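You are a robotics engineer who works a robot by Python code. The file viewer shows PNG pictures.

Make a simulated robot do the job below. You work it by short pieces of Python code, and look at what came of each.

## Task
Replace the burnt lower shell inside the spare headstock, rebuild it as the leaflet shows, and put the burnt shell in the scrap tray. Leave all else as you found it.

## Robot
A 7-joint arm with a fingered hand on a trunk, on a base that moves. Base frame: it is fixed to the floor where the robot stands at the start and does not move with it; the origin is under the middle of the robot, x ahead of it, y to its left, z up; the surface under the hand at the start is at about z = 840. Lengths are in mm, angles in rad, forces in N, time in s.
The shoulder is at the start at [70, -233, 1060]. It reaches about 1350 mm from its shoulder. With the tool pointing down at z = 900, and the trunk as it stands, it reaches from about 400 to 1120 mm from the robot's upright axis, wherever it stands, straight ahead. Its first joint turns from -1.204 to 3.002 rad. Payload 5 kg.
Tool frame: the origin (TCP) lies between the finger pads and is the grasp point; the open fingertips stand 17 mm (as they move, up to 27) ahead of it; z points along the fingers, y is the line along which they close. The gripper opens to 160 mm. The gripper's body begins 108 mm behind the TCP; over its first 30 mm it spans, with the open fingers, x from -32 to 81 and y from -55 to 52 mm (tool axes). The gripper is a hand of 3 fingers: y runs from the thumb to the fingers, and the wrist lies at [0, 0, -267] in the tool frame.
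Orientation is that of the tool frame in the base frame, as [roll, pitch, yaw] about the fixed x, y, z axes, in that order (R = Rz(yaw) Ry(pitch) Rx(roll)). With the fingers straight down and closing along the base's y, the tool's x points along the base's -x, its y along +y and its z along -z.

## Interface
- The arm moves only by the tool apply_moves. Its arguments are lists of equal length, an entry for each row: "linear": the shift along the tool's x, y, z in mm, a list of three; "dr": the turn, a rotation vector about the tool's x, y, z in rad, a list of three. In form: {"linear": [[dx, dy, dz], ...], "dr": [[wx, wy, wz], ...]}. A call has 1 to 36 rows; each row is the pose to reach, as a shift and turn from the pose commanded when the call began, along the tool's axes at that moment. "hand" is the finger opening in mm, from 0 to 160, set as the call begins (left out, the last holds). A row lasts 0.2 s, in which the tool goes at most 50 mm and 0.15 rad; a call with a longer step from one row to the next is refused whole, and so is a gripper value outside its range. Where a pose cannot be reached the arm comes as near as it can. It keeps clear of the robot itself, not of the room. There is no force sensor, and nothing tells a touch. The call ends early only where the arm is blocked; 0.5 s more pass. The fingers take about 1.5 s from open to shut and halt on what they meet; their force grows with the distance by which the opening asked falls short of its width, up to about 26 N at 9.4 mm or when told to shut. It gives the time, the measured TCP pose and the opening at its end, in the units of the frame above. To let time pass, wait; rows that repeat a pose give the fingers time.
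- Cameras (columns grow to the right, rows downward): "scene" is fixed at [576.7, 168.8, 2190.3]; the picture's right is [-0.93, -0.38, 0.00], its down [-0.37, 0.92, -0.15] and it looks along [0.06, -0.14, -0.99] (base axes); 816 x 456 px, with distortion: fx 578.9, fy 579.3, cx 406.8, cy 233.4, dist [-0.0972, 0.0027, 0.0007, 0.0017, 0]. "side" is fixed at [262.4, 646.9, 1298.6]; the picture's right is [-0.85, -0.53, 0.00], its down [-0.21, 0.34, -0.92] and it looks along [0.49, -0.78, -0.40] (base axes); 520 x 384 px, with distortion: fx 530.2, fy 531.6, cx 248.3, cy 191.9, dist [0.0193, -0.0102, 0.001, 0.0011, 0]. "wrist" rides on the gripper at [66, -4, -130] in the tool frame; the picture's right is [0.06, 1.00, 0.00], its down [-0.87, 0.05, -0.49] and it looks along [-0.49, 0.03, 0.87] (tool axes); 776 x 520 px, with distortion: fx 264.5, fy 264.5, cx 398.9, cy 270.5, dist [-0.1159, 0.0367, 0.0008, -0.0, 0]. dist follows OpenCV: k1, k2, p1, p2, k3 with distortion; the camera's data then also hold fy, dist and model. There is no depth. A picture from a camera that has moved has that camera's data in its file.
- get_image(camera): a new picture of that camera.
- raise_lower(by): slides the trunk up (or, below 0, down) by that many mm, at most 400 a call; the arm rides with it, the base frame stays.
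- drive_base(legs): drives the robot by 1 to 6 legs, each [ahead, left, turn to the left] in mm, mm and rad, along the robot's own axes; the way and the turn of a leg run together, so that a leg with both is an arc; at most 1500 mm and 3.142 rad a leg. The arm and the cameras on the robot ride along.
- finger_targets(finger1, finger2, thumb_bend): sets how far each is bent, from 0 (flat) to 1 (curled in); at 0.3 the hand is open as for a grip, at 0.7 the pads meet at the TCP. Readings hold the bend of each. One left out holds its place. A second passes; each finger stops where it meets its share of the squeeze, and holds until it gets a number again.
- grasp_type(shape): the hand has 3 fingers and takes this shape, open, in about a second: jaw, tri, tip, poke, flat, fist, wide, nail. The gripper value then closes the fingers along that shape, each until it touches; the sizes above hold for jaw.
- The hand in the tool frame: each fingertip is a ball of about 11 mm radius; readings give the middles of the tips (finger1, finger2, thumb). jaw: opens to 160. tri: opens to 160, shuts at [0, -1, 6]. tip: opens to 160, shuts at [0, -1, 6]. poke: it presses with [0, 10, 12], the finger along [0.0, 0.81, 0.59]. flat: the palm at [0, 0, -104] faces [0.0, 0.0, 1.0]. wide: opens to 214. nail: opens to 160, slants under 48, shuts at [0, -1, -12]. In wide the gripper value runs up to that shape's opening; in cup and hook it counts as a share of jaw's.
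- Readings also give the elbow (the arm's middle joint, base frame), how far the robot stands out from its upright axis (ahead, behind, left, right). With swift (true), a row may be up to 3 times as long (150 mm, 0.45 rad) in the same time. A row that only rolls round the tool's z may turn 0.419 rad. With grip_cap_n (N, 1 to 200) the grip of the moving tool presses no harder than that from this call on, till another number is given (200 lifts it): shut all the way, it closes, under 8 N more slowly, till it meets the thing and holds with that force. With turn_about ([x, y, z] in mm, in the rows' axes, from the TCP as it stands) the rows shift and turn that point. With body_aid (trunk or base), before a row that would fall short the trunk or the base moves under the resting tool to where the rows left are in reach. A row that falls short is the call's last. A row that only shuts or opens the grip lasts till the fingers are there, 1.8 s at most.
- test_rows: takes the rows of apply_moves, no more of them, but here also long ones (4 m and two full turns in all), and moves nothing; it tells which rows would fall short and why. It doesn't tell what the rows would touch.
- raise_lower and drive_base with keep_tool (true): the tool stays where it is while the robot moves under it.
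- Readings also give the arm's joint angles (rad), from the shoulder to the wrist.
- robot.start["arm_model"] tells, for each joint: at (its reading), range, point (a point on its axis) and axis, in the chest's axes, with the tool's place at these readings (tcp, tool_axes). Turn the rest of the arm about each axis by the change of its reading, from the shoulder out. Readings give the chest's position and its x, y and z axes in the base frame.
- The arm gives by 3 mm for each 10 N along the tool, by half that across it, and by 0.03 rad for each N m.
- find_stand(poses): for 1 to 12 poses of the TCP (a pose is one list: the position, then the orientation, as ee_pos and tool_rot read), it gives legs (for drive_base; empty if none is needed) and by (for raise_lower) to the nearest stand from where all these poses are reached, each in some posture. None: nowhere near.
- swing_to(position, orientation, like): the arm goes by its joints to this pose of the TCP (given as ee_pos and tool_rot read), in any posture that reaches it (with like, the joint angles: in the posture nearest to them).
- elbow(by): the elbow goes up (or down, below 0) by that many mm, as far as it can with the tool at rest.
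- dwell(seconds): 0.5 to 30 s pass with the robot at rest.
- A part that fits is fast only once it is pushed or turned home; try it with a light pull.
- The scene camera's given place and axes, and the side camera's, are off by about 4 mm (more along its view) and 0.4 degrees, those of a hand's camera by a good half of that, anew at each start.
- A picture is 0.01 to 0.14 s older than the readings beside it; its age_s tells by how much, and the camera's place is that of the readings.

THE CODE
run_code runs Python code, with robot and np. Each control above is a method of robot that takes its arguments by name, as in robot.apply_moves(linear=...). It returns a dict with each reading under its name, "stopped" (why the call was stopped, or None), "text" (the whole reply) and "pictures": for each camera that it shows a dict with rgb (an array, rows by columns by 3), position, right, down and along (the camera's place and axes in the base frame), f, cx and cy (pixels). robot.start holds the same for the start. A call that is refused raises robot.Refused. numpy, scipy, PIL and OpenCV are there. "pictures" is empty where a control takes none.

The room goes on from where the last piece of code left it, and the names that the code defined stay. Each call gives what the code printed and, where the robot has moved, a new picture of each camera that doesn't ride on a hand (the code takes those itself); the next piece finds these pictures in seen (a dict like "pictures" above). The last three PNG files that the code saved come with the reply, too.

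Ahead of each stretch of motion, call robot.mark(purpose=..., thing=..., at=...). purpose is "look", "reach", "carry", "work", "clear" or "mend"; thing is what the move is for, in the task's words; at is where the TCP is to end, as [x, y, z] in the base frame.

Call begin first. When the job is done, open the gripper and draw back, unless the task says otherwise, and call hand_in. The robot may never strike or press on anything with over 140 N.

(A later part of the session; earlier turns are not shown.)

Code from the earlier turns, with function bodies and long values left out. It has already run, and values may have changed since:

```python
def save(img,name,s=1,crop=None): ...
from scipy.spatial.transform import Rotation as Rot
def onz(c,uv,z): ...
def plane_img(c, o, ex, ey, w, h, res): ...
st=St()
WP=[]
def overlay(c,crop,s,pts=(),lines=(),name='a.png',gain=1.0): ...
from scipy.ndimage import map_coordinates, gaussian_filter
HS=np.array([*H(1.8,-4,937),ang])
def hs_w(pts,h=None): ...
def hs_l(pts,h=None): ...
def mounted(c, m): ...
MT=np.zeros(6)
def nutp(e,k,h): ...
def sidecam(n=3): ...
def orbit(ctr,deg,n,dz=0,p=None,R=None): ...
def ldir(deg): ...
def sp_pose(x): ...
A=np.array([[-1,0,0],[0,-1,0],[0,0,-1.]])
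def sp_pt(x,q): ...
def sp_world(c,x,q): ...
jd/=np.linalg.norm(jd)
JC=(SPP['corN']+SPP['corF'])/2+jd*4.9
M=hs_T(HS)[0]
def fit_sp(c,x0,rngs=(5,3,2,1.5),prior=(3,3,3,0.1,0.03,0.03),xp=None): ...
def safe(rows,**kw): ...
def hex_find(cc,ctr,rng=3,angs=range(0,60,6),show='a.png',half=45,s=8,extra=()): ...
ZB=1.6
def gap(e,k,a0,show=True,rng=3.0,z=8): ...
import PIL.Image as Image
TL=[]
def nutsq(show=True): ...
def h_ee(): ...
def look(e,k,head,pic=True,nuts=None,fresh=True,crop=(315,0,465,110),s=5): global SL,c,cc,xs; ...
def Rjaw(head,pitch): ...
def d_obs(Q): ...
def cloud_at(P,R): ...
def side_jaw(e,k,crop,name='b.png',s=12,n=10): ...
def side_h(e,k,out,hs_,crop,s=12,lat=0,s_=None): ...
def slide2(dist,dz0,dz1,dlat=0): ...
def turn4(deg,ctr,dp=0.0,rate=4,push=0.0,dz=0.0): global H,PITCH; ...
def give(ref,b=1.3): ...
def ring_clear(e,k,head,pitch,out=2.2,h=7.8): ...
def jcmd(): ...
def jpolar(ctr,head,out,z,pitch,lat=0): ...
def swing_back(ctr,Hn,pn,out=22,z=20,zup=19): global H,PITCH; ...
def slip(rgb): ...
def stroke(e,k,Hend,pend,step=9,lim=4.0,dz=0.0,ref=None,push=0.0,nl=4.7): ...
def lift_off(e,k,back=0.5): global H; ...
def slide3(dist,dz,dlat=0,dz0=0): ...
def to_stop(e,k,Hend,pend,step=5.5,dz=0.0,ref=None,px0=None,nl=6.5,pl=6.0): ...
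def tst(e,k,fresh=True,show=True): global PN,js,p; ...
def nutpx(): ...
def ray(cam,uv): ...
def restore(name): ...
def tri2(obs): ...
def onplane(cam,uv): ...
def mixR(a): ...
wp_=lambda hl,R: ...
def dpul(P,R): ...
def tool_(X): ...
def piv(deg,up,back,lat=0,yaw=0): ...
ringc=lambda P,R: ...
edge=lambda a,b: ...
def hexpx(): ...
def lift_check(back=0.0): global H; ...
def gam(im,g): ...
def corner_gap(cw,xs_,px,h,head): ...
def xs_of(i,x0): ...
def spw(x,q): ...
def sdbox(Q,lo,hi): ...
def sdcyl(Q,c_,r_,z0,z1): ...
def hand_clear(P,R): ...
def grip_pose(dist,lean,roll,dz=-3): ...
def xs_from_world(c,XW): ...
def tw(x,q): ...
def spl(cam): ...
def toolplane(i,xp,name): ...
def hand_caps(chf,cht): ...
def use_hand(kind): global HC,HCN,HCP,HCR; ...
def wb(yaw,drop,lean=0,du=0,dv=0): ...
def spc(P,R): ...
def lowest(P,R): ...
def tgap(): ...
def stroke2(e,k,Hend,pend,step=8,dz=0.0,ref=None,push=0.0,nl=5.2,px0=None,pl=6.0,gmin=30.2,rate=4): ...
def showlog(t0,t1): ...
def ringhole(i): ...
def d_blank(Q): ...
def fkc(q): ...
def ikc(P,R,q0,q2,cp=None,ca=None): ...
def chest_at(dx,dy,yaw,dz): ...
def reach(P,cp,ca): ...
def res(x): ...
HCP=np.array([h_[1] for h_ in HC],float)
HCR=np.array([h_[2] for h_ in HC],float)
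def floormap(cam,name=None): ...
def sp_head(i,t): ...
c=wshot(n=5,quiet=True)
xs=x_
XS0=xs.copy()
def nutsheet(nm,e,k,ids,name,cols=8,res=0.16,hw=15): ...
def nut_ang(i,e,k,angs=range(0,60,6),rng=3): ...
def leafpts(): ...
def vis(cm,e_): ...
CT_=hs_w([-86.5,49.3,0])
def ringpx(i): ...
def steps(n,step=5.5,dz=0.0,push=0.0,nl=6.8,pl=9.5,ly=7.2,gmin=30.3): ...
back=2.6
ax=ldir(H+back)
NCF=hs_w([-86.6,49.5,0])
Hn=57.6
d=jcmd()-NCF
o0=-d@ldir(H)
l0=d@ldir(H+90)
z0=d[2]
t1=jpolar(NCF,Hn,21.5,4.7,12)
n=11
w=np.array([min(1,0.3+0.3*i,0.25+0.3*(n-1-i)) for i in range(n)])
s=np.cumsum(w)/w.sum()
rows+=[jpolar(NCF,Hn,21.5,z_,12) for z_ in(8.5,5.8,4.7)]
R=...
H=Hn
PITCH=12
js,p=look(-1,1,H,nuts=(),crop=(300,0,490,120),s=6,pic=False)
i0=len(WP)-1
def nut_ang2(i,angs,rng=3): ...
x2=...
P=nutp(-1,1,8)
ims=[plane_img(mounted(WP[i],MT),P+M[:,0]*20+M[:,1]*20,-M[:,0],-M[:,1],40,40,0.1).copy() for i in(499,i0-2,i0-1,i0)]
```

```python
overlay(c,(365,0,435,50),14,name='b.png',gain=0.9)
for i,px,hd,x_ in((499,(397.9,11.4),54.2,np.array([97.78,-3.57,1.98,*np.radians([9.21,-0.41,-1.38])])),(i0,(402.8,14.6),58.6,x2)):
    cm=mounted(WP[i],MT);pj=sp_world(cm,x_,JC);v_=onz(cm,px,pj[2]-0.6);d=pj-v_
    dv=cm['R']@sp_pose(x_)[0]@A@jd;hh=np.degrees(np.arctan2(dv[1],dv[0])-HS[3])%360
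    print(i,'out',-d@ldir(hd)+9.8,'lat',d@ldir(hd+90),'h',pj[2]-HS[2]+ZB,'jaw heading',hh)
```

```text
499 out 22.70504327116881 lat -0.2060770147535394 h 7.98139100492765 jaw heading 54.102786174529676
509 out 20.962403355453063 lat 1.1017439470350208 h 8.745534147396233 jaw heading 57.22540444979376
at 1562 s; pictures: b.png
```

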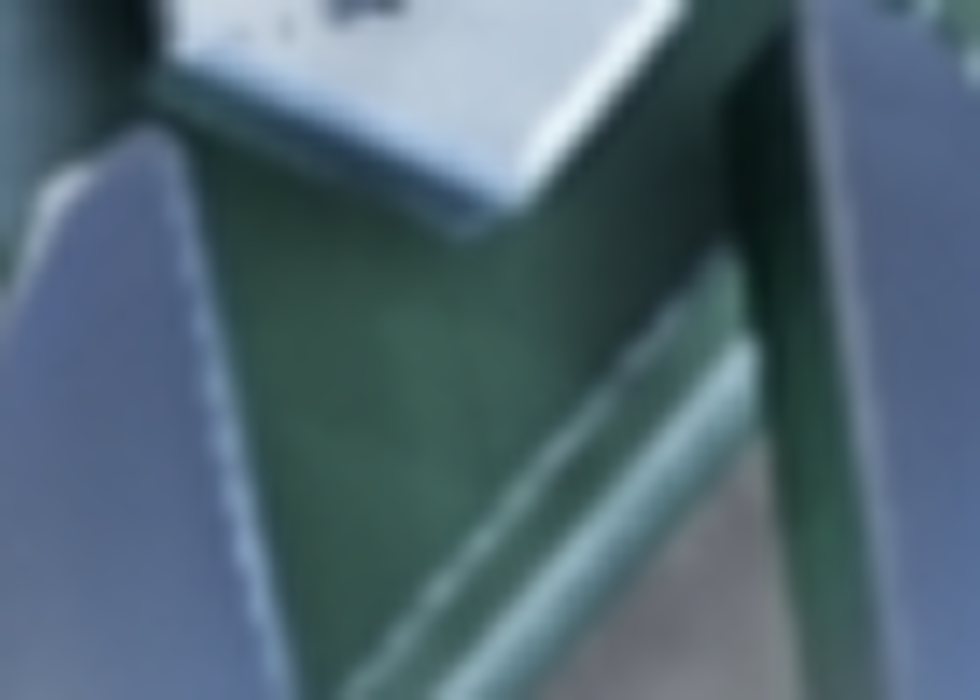

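```python
J0=jcmd();xs_old=xs.copy()
xs=np.array([97.9,-3.15,1.4,np.radians(10.5),0,np.radians(-1.2)])
J0=jcmd();Hn=58.5;rows=[]
for s_ in(0.04,0.13,0.27,0.44,0.62,0.79,0.92,1):
    R=Rjaw(57.2+(Hn-57.2)*min(1,0.3+s_*5.5),12-2*s_)
    J=J0+ldir(Hn)*17*s_+ldir(Hn+90)*(-0.35)*min(1,s_*8)+[0,0,-0.7*s_]
    rows.append((J-R@sp_pt(xs,JC),R))
print(np.degrees(Rot.from_matrix(st.R.T@rows[0][1]).as_rotvec()),[round(d_obs(cloud_at(*x)+[0,0,3.5])['leaf'],1) for x in rows])
r=safe(rows,quiet=True);H=Hn;PITCH=10;XS0[3]=xs[3]
o_,l_=tst(-1,1);print(hs_l(jcmd()),hs_l(PN),tgap(),js)
save(np.concatenate([WP[i]['rgb'][0:400,340:470] for i in (500,-2,-1)],1),'c.png',2.4)
s_=sidecam(12);side_h(-1,1,o_,(7,9),(240,180,310,230),s=12,s_=s_)
tst(-1,1,fresh=False);TL.pop()
save(np.concatenate([WP[i]['rgb'][0:400,340:470] for i in (500,-2,-1)],1),'c.png',2.4)
```

```text
[-1.03  0.16 -0.62] [np.float64(5.1), np.float64(4.5), np.float64(5.6), np.float64(7.0), np.float64(8.5), np.float64(9.9), np.float64(11.0), np.float64(11.7)]
  cmd 58.5 nut 61.1 (flats 31.1, score 48) out 5.3 lat 0.1 | lag [ 0.9  0.4 -2.9] yaw -0.06 tips y [15.1, 14.3, -17.2] | slip [[-1.3, 0.0], [-1.1, -0.0]] h_ee 7.1 px [402.1  35.6]
[-89.36  53.25   3.9 ] [-85.57  47.94   8.  ] 31.9 [ 5.54 -1.07  7.8  -0.01]
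  cmd 58.5 nut 61.1 (flats 31.1, score 48) out 5.3 lat 0.1 | lag [ 0.9  0.4 -2.9] yaw -0.06 tips y [15.1, 14.3, -17.2] | slip [[-1.3, 0.0], [-1.1, -0.0]] h_ee 7.1 px [402.1  35.6]
at 1566 s; pictures: scene, side, b.png, a.png, c.png
```

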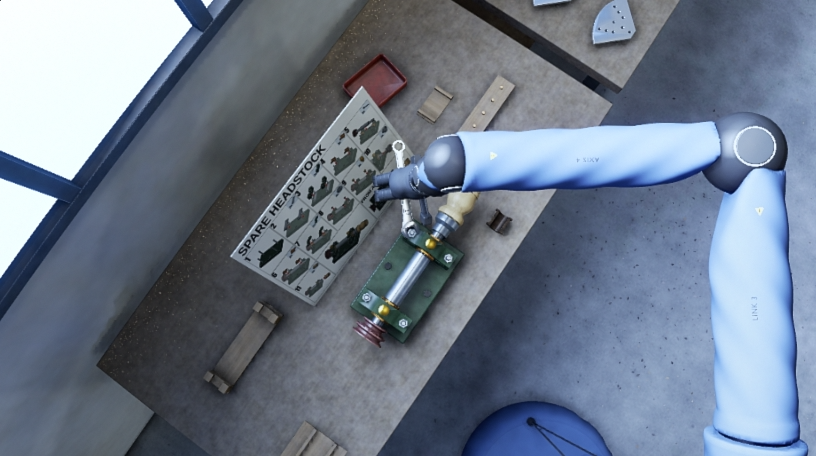

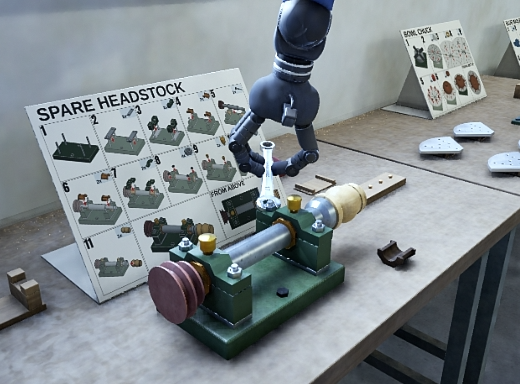

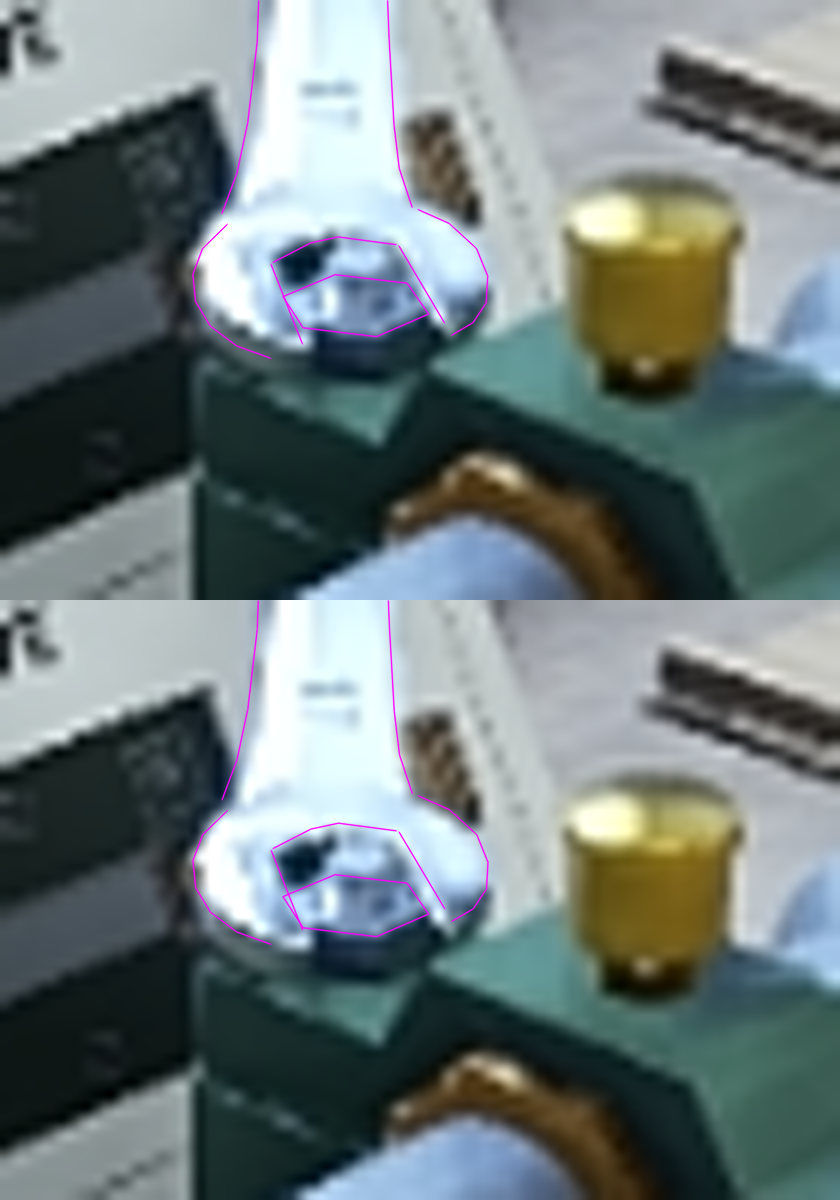

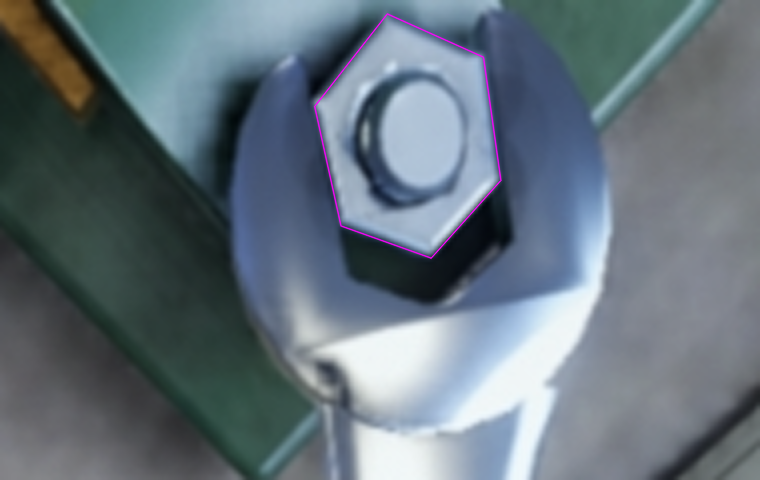

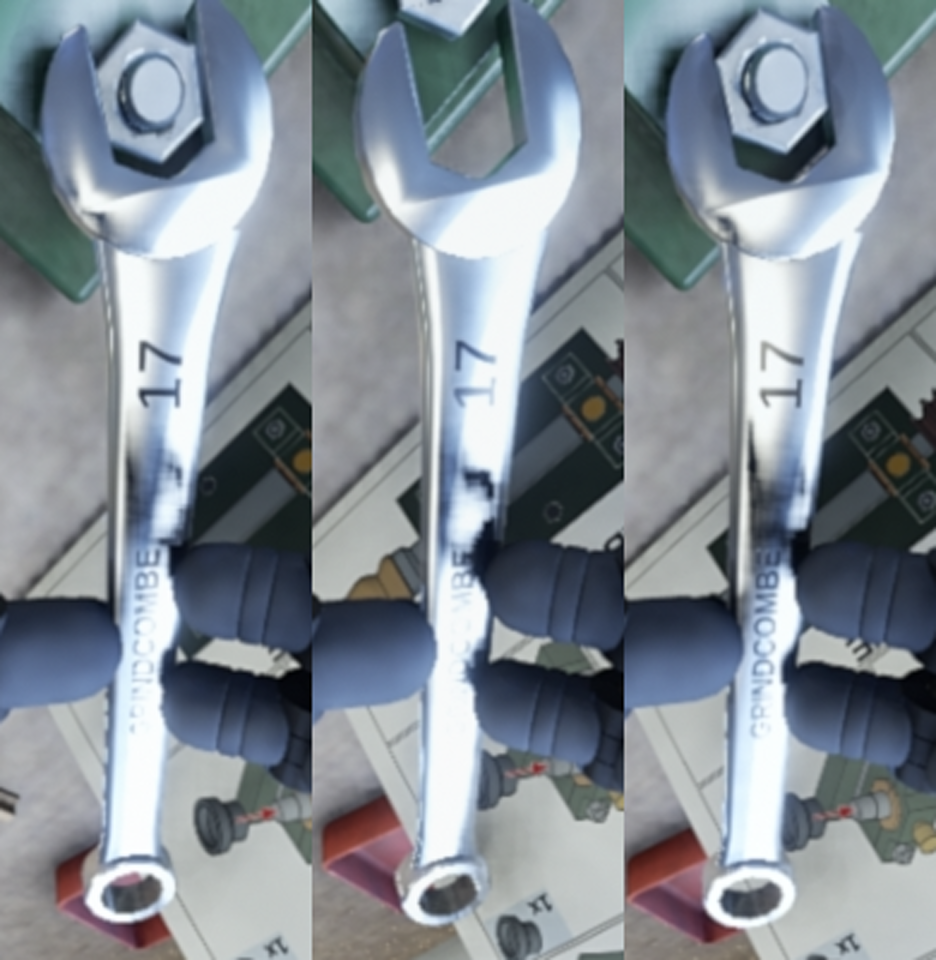

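```python
CT_=hs_w([-86.5,49.0,0])
rows=[orbit(CT_,1.7*a,1,p=st.p+ldir(H)*b)[0] for a,b in((0.6,0),(1,0.7),(1,1.4))]
r=safe(rows,quiet=True);H+=1.7
o_,l_=tst(-1,1);print(hs_l(jcmd()),hs_l(PN),tgap(),js)
save(np.concatenate([WP[i]['rgb'][0:400,340:470] for i in (500,-2,-1)],1),'c.png',2.4)
```

```text
cmd 60.2 nut 60.0 (flats 30.0, score 46) out 3.3 lat -0.0 | lag [ 1.   1.3 -3.2] yaw -0.22 tips y [15.1, 14.3, -17.2] | slip [[-1.2, 0.0], [-1.1, -0.2]] h_ee 8.0 px [402.8  41.5]
[-88.48  52.11   3.93] [-85.02  48.89   8.  ] 31.9 [ 4.46 -1.46  8.8  -0.11]
at 1569 s; pictures: scene, side, a.png, c.png
```

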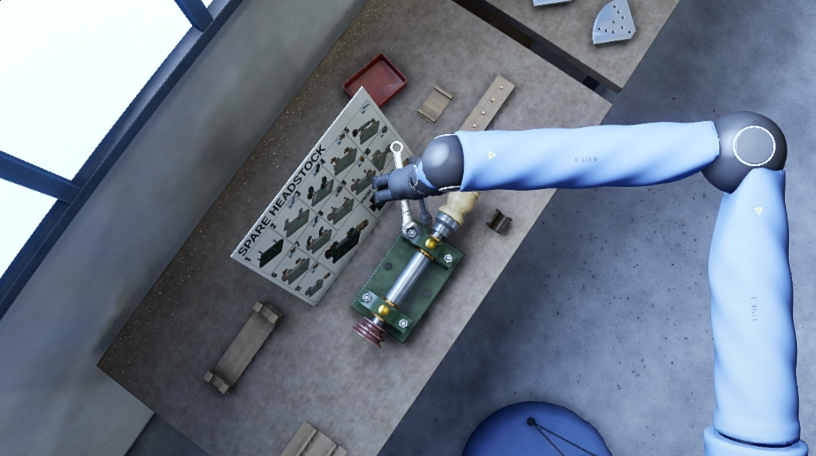

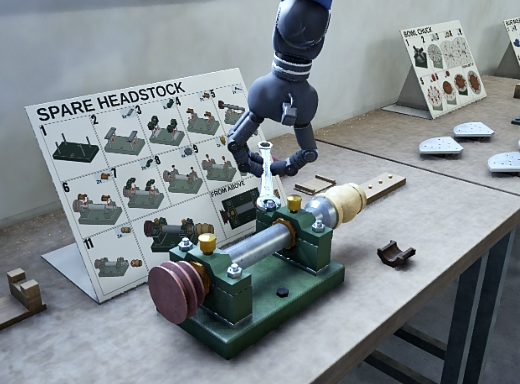

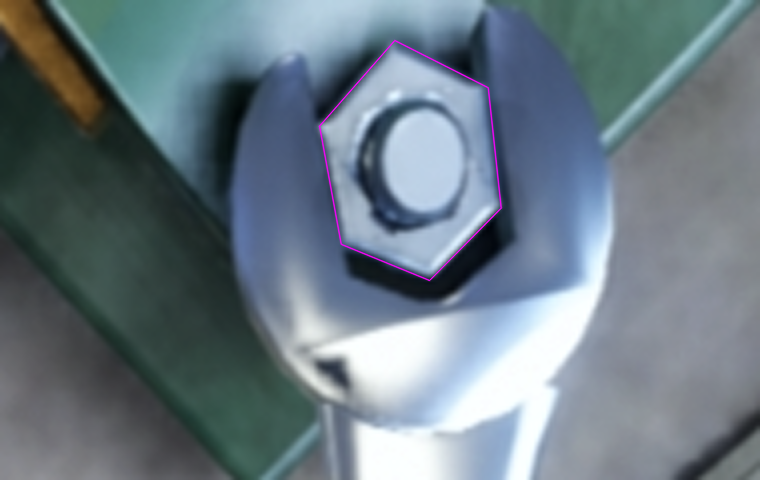

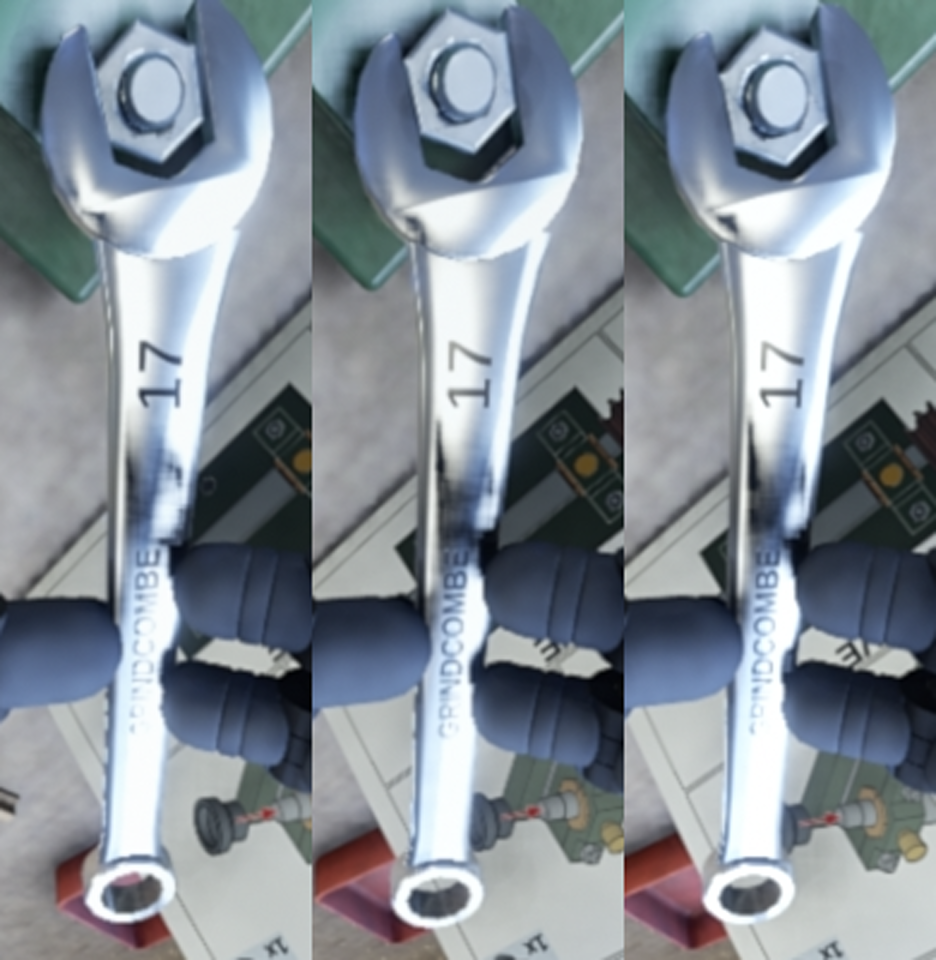

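```python
ref=TL[-1];px0=nutpx()[0]
robot.mark(purpose='work',thing='tighten the far chuck-side cap nut',at=orbit(CT_,-40,1)[0][0].tolist())
ok=steps(1,step=8,nl=5.5,pl=5.5,ly=5)
if ok: ok=steps(3,step=6.2,nl=5.5,pl=5.5,ly=5)
print(ok)
save(np.concatenate([WP[i]['rgb'][0:400,340:470] for i in (-4,-3,-2,-1)],1),'c.png',2.4)
```

```text
cmd 52.2 nut 58.8 (flats 28.8, score 45) out 3.2 lat -0.1 | lag [ 1.5  1.6 -2.3] yaw 0.22 tips y [15.1, 14.7, -17.2] | slip [[-1.8, 0.0], [-0.7, -0.2]] h_ee 6.3 px [401.3  41.7]
     give 0.5 nut-H 6.6 shift 1.5 gap 32.1 h 7.7 (np.int64(-1), np.int64(0), 0.82)
False
at 1571 s; pictures: scene, side, a.png, c.png
```

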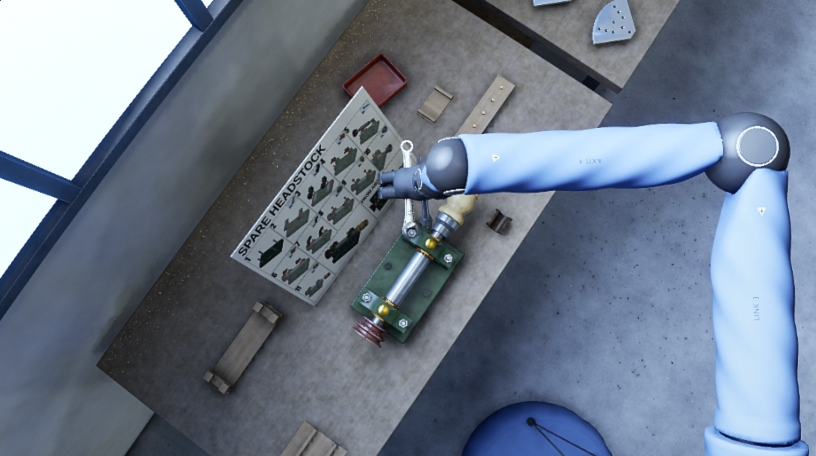

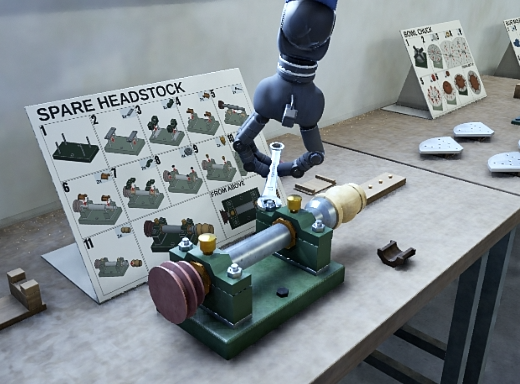

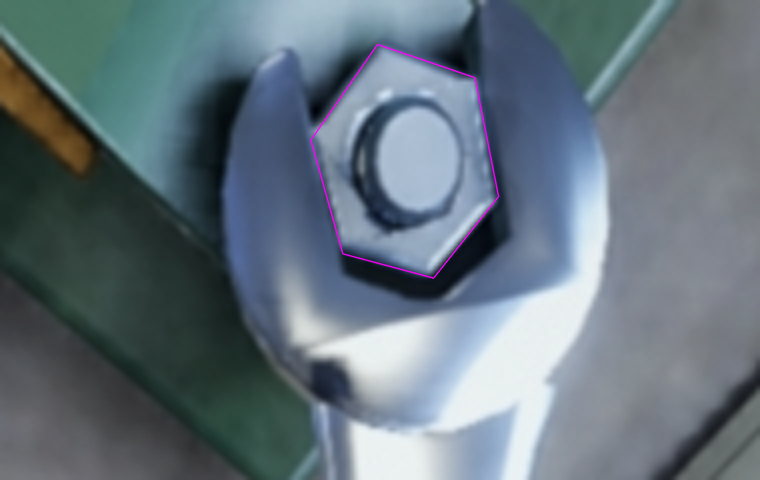

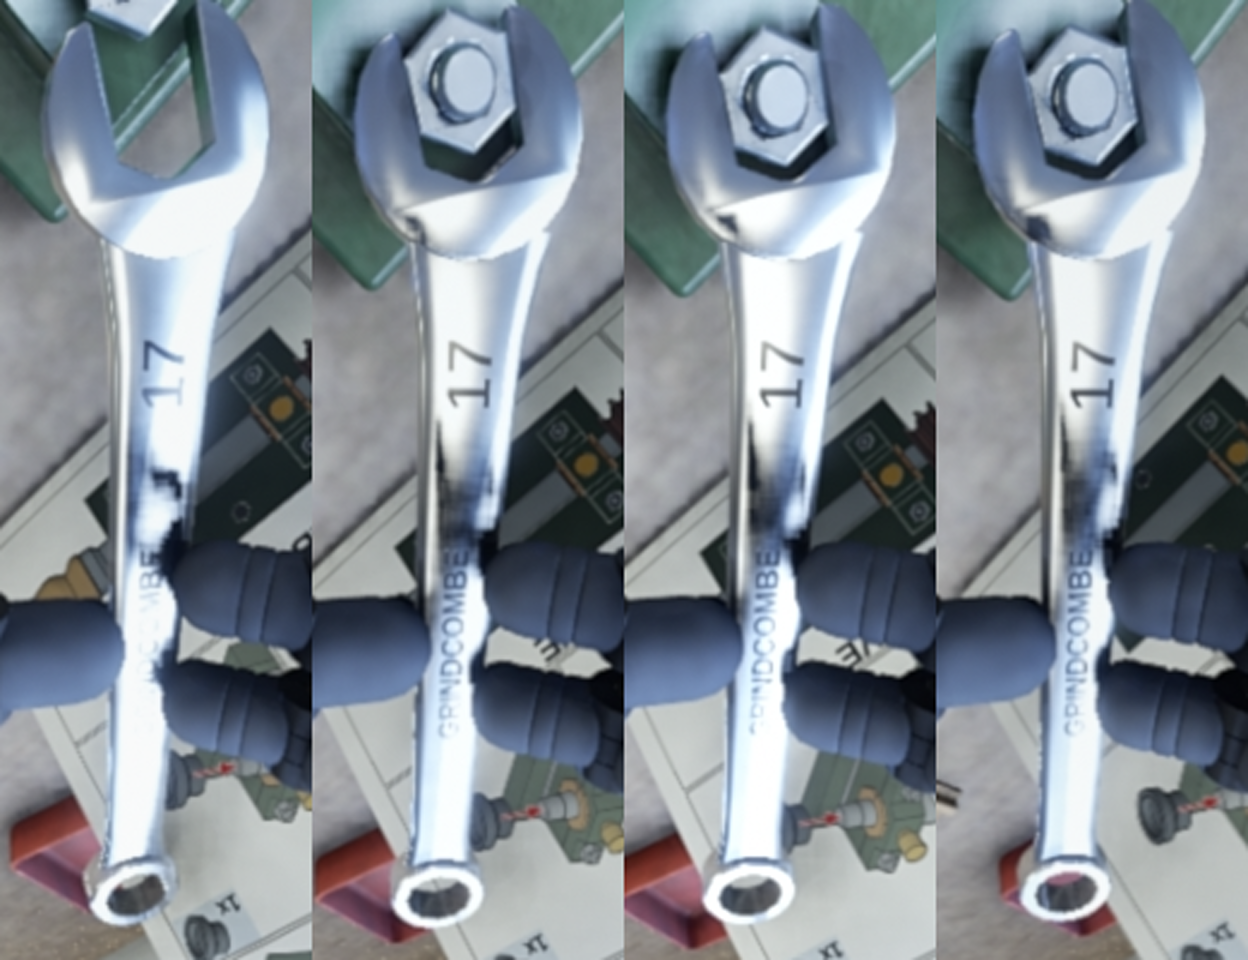

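```python
ok=steps(3,step=6.0,nl=9,pl=5.5,ly=4.6)
print(ok)
save(np.concatenate([WP[i]['rgb'][0:400,340:470] for i in (-4,-3,-2,-1)],1),'c.png',2.4)
```

```text
cmd 46.2 nut 53.8 (flats 23.8, score 45) out 3.2 lat -0.4 | lag [ 0.6  2.4 -1.4] yaw 0.46 tips y [15.1, 14.7, -17.2] | slip [[-2.0, -0.0], [-0.7, -0.3]] h_ee 7.0 px [400.1  41.6]
     give 1.3 nut-H 7.6 shift 2.7 gap 32.1 h 7.3 (np.int64(0), np.int64(0), 0.87)
  cmd 40.2 nut 44.6 (flats 14.6, score 46) out 3.4 lat -0.4 | lag [ 0.6  0.7 -1.9] yaw 0.26 tips y [15.1, 14.7, -17.2] | slip [[-2.1, 0.0], [-0.7, -0.4]] h_ee 5.9 px [400.  41.]
     give -0.4 nut-H 4.4 shift 2.7 gap 32.1 h 7.0 (np.int64(0), np.int64(0), 0.92)
  cmd 34.2 nut 38.4 (flats 8.4, score 45) out 3.2 lat -0.3 | lag [ 0.6  1.  -3.2] yaw 0.29 tips y [15.1, 14.7, -17.2] | slip [[-1.6, -0.2], '?'] h_ee 7.1 px [400.9  41.3]
     give -0.1 nut-H 4.2 shift 1.8 gap 32.1 h 8.3 (np.int64(0), np.int64(0), 0.82)
True
at 1580 s; pictures: scene, side, a.png, c.png
```

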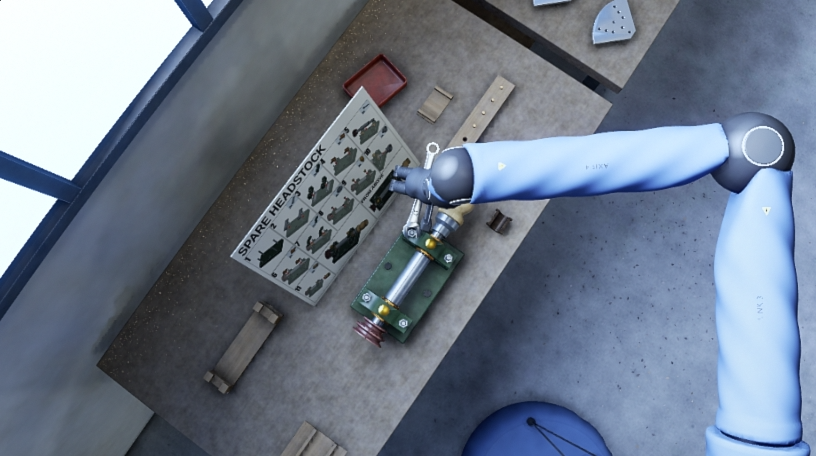

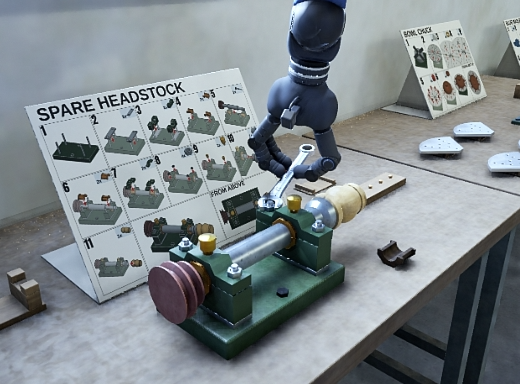

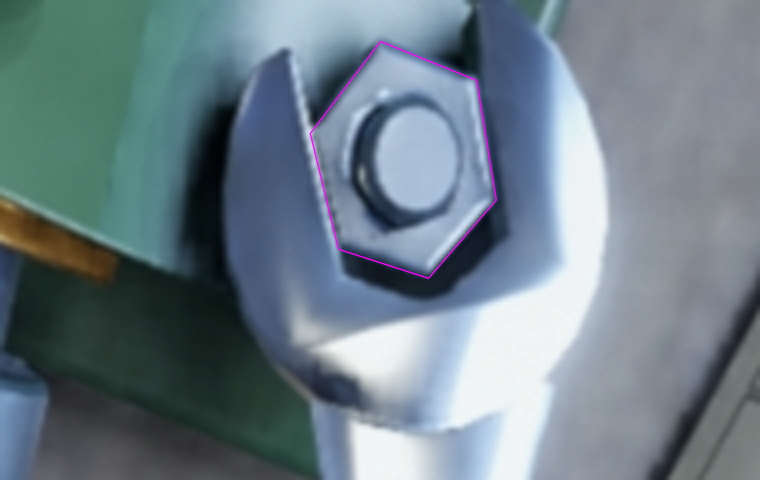

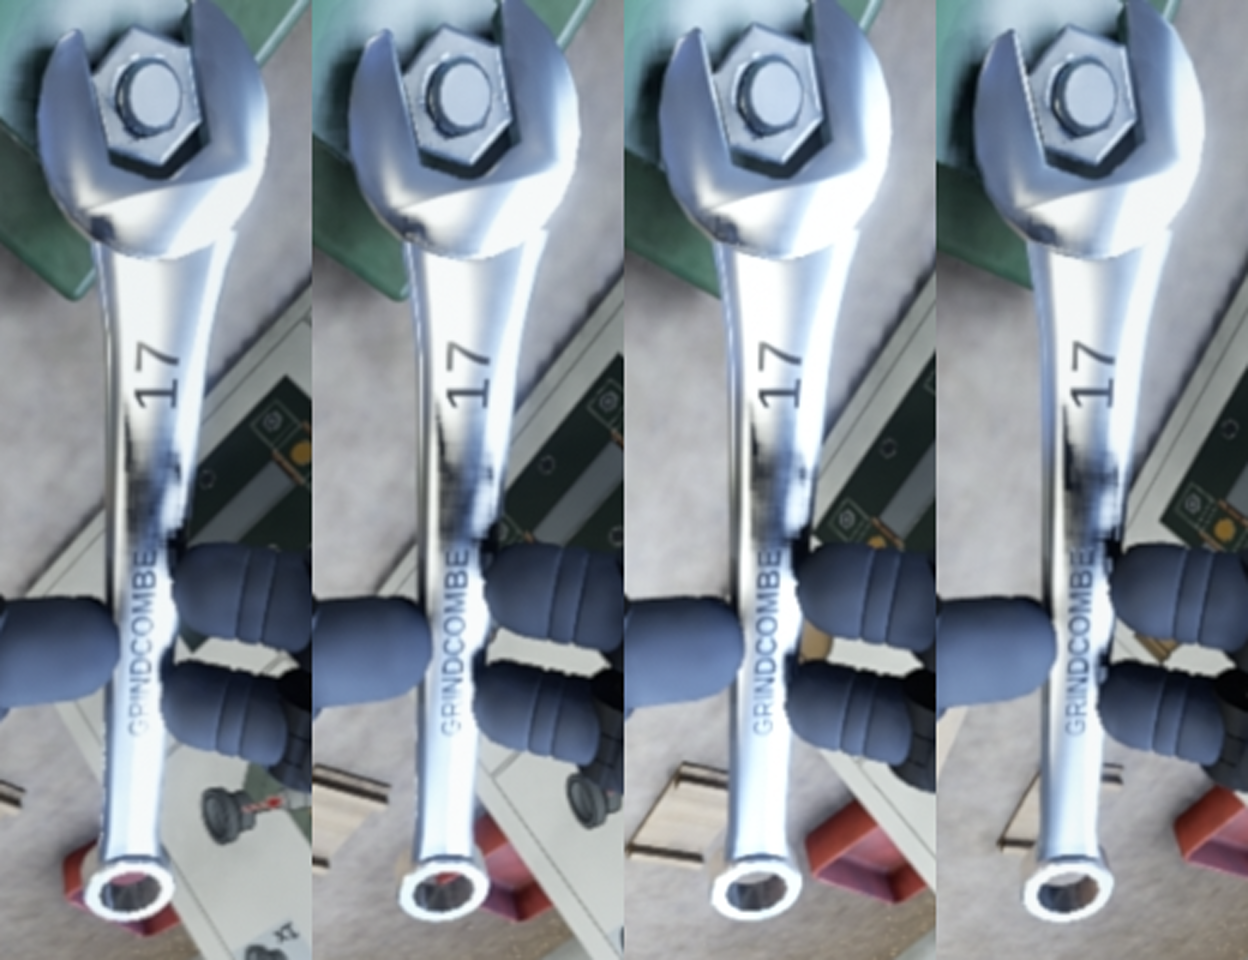

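```python
ok=steps(4,step=5.6,dz=0.1,nl=9,pl=5.5,ly=4.0)
print(ok)
save(np.concatenate([WP[i]['rgb'][0:400,340:470] for i in (-4,-3,-2,-1)],1),'c.png',2.4)
```

```text
cmd 28.6 nut 32.1 (flats 2.1, score 46) out 3.4 lat -0.2 | lag [ 0.4  1.1 -3.8] yaw 0.36 tips y [16.6, 16.2, -16.3] | slip [[-1.4, -0.0], '?'] h_ee 7.4 px [400.5  41. ]
     give 1.5 nut-H 3.5 shift 2.3 gap 32.7 h 8.7 (np.int64(1), np.int64(0), 0.82)
  cmd 23.0 nut 25.7 (flats 55.7, score 42) out 3.4 lat -1.9 | lag [ 1.   1.2 -3.1] yaw 0.43 tips y [16.6, 16.2, -16.3] | slip [[-2.0, -0.6], '?'] h_ee 6.5 px [400.1  41.4]
     give 1.6 nut-H 2.7 shift 2.7 gap 32.7 h 9.7 (np.int64(1), np.int64(1), 0.68)
  cmd 17.4 nut 19.3 (flats 49.3, score 43) out 3.8 lat -2.0 | lag [-0.2  0.6 -3.2] yaw 0.22 tips y [16.6, 16.2, -16.3] | slip [[-1.2, -0.4], '?'] h_ee 8.1 px [400.1  40.6]
     give 1.0 nut-H 1.9 shift 2.7 gap 32.7 h 10.4 (np.int64(1), np.int64(1), 0.35)
  cmd 11.8 nut 14.8 (flats 44.8, score 45) out 4.0 lat -1.6 | lag [-0.7  1.1 -2.8] yaw 0.32 tips y [16.6, 16.2, -16.3] | slip [[-1.1, -0.3], '?'] h_ee 7.3 px [400.5  40. ]
     give 1.5 nut-H 3.0 shift 2.3 gap 32.7 h 6.9 (np.int64(1), np.int64(5), 0.28)
True
at 1592 s; pictures: scene, side, a.png, c.png
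```

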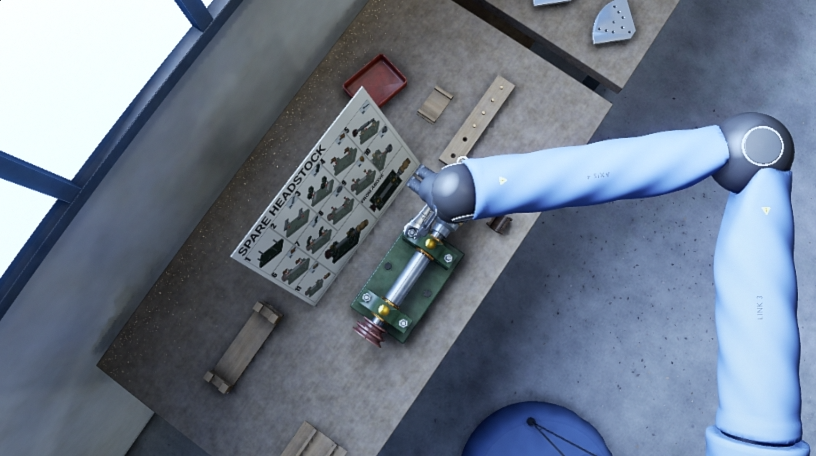

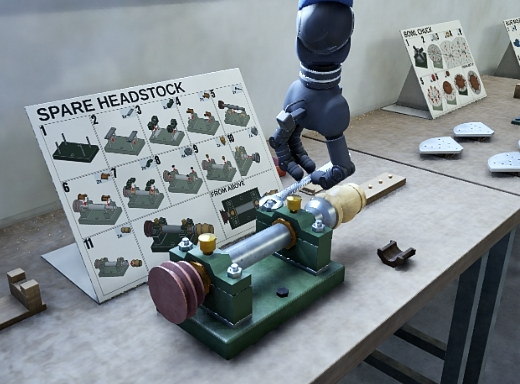

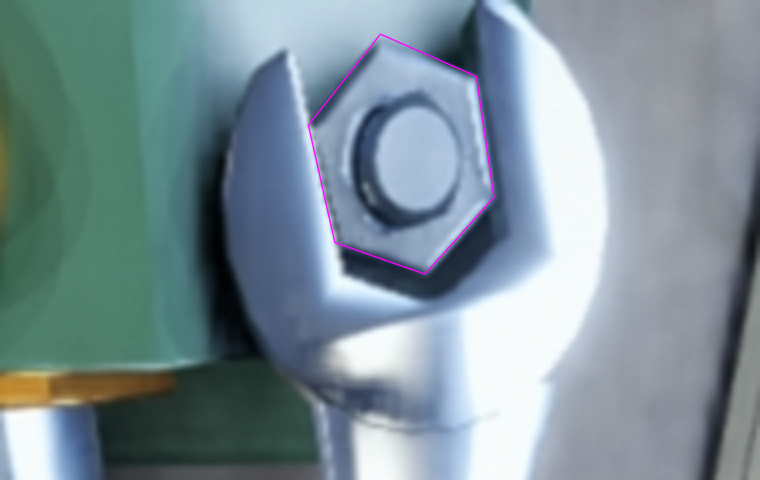

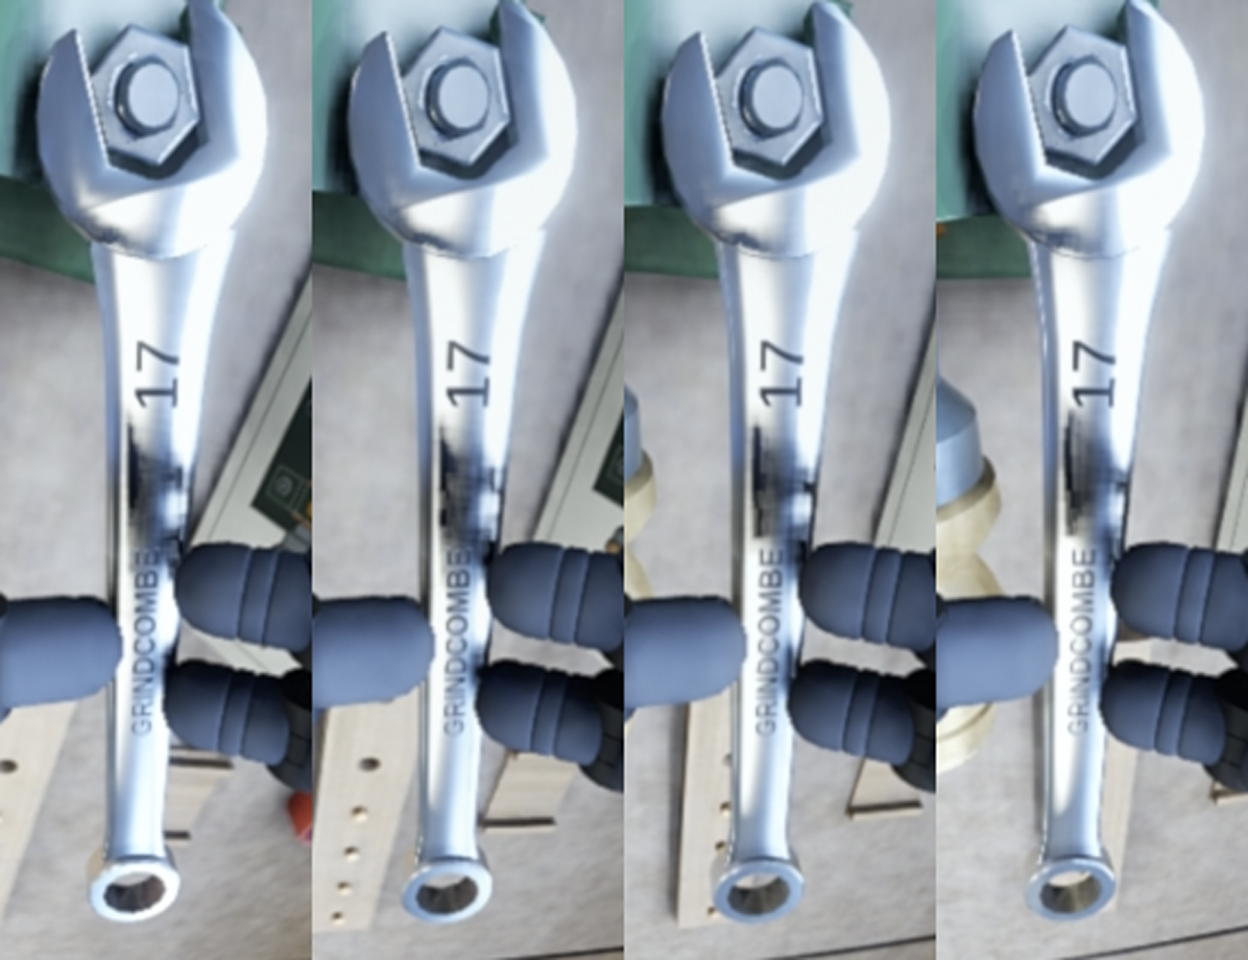

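```python
ok=steps(3,step=5.7,dz=0.1,nl=9,pl=6,ly=4.0)
print(ok,st.last['joint angles'])
save(np.concatenate([WP[i]['rgb'][0:400,340:470] for i in (-4,-3,-2,-1)],1),'c.png',2.4)
```

```text
cmd 6.1 nut 8.6 (flats 38.6, score 45) out 4.0 lat -1.3 | lag [ 0.7  0.  -1.4] yaw 0.56 tips y [16.6, 16.2, -16.3] | slip [[-0.2, -0.2], '?'] h_ee 7.4 px [401.8  40.1]
     give 0.4 nut-H 2.5 shift 1.0 gap 32.7 h 9.1 (np.int64(-2), np.int64(-1), 0.2)
  cmd 0.4 nut 4.7 (flats 34.7, score 43) out 3.8 lat -2.3 | lag [ 0.1  1.5 -2.8] yaw 0.73 tips y [16.6, 16.2, -16.3] | slip [[-1.2, -0.3], '?'] h_ee 6.5 px [399.8  40.7]
     give 1.9 nut-H 4.3 shift 3.0 gap 32.7 h 9.1 (np.int64(2), np.int64(5), 0.25)
  cmd -5.3 nut 1.1 (flats 31.1, score 42) out 4.2 lat -3.6 | lag [-0.1  3.4 -1.7] yaw 0.47 tips y [15.4, 17.7, -14.8] | slip [[-2.5, 0.1], '?'] h_ee 8.2 px [396.1  40.9]
     give 4.0 nut-H 6.4 shift 6.6 gap 31.4 h 8.4 (np.int64(5), np.int64(4), 0.42)
False [1.951, 1.218, -2.142, 1.897, -1.422, -0.199, 2.791]
at 1602 s; pictures: scene, side, a.png, c.png
```

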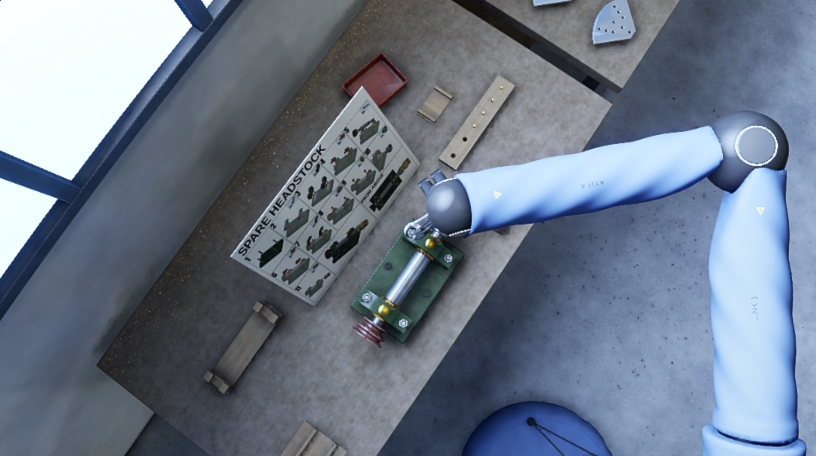

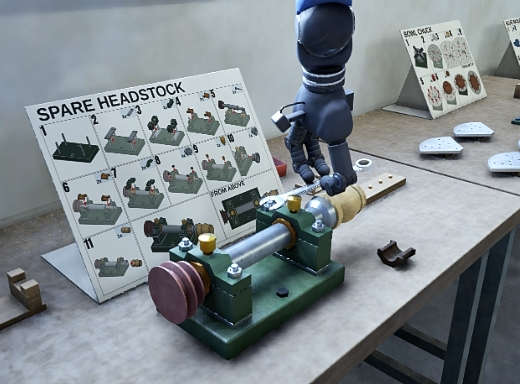

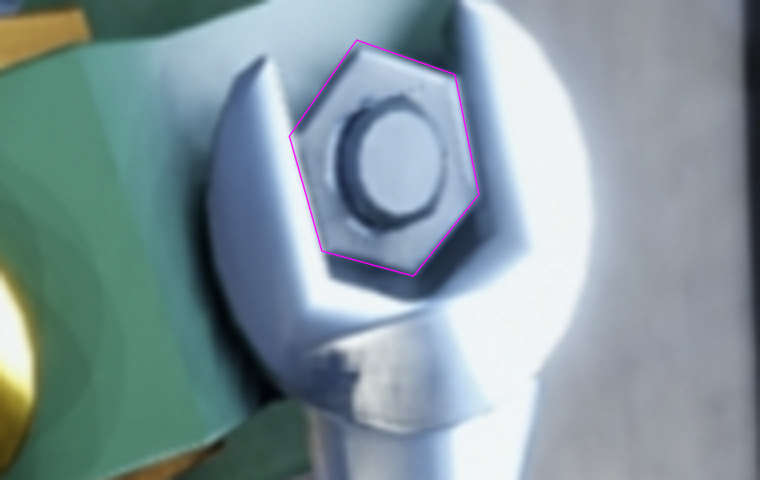

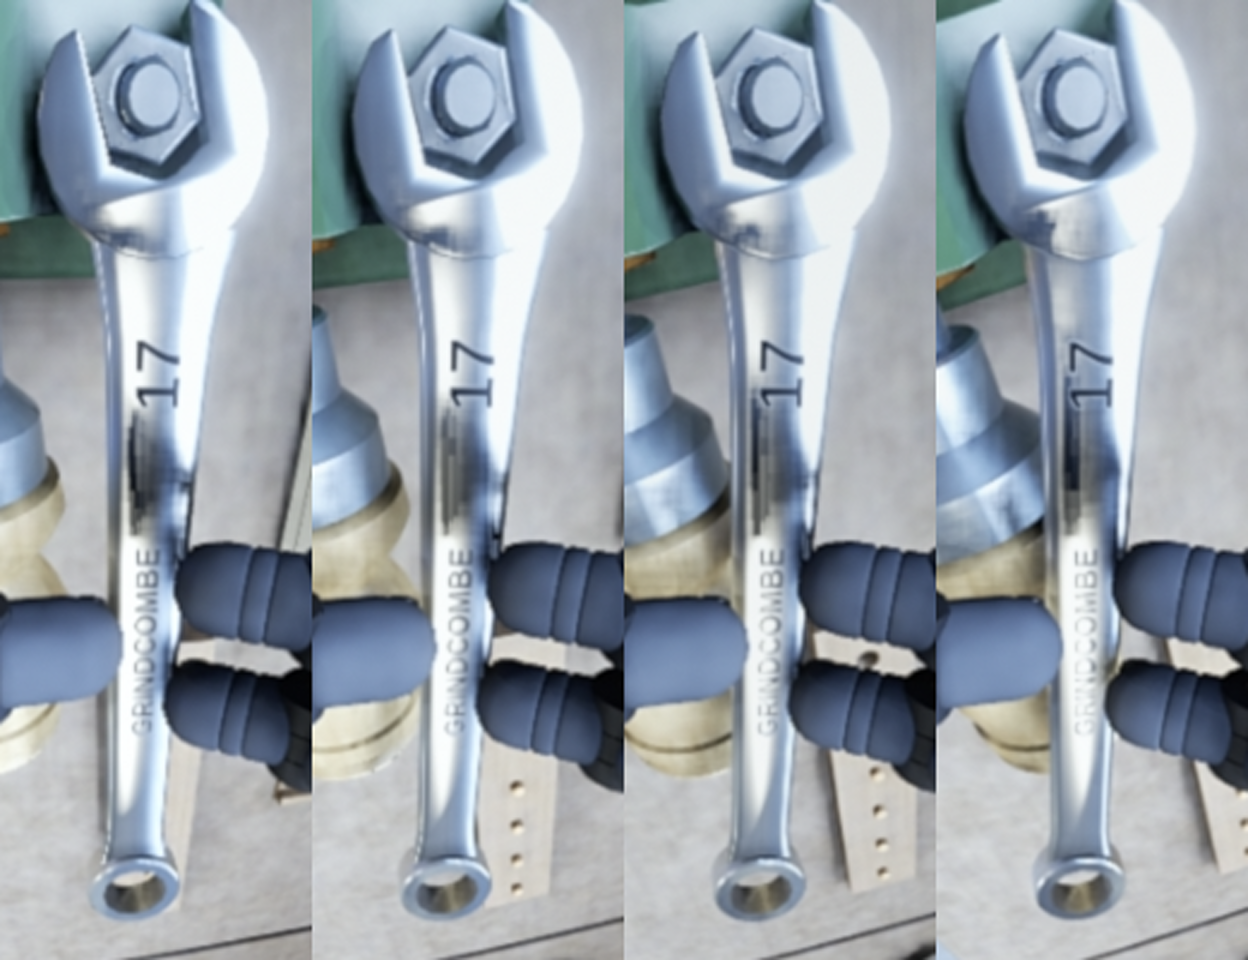

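```python
ok=steps(1,step=3.4,dz=0.1,nl=9,pl=6,ly=4.0)
print(ok,st.last['joint angles'])
save(np.concatenate([WP[i]['rgb'][0:400,340:470] for i in (-4,-3,-2,-1)],1),'c.png',2.4)
ims=[]
for j in(-4,-3,-2,-1):
    cm=mounted(WP[j],MT);ctr=onz(cm,TL[j]['px'],HS[2]+8)
    ims.append(plane_img(cm,ctr+M[:,0]*15+M[:,1]*15,-M[:,0],-M[:,1],30,30,0.08).copy())
Image.fromarray(np.hstack(ims)).save('b.png')
```

```text
cmd -8.7 nut -1.2 (flats 28.8, score 35) out 2.9 lat -2.5 | lag [ 1.   4.6 -1.5] yaw 0.94 tips y [18.1, 20.4, -14.3] | slip [[-3.9, 1.1], '?'] h_ee 7.6 px [398.9  45.5]
     give 7.8 nut-H 7.5 shift 3.9 gap 33.5 h 9.1 (np.int64(13), np.int64(4), 0.4)
False [1.948, 1.213, -2.136, 1.899, -1.436, -0.194, 2.852]
at 1605 s; pictures: scene, side, a.png, c.png, b.png
```

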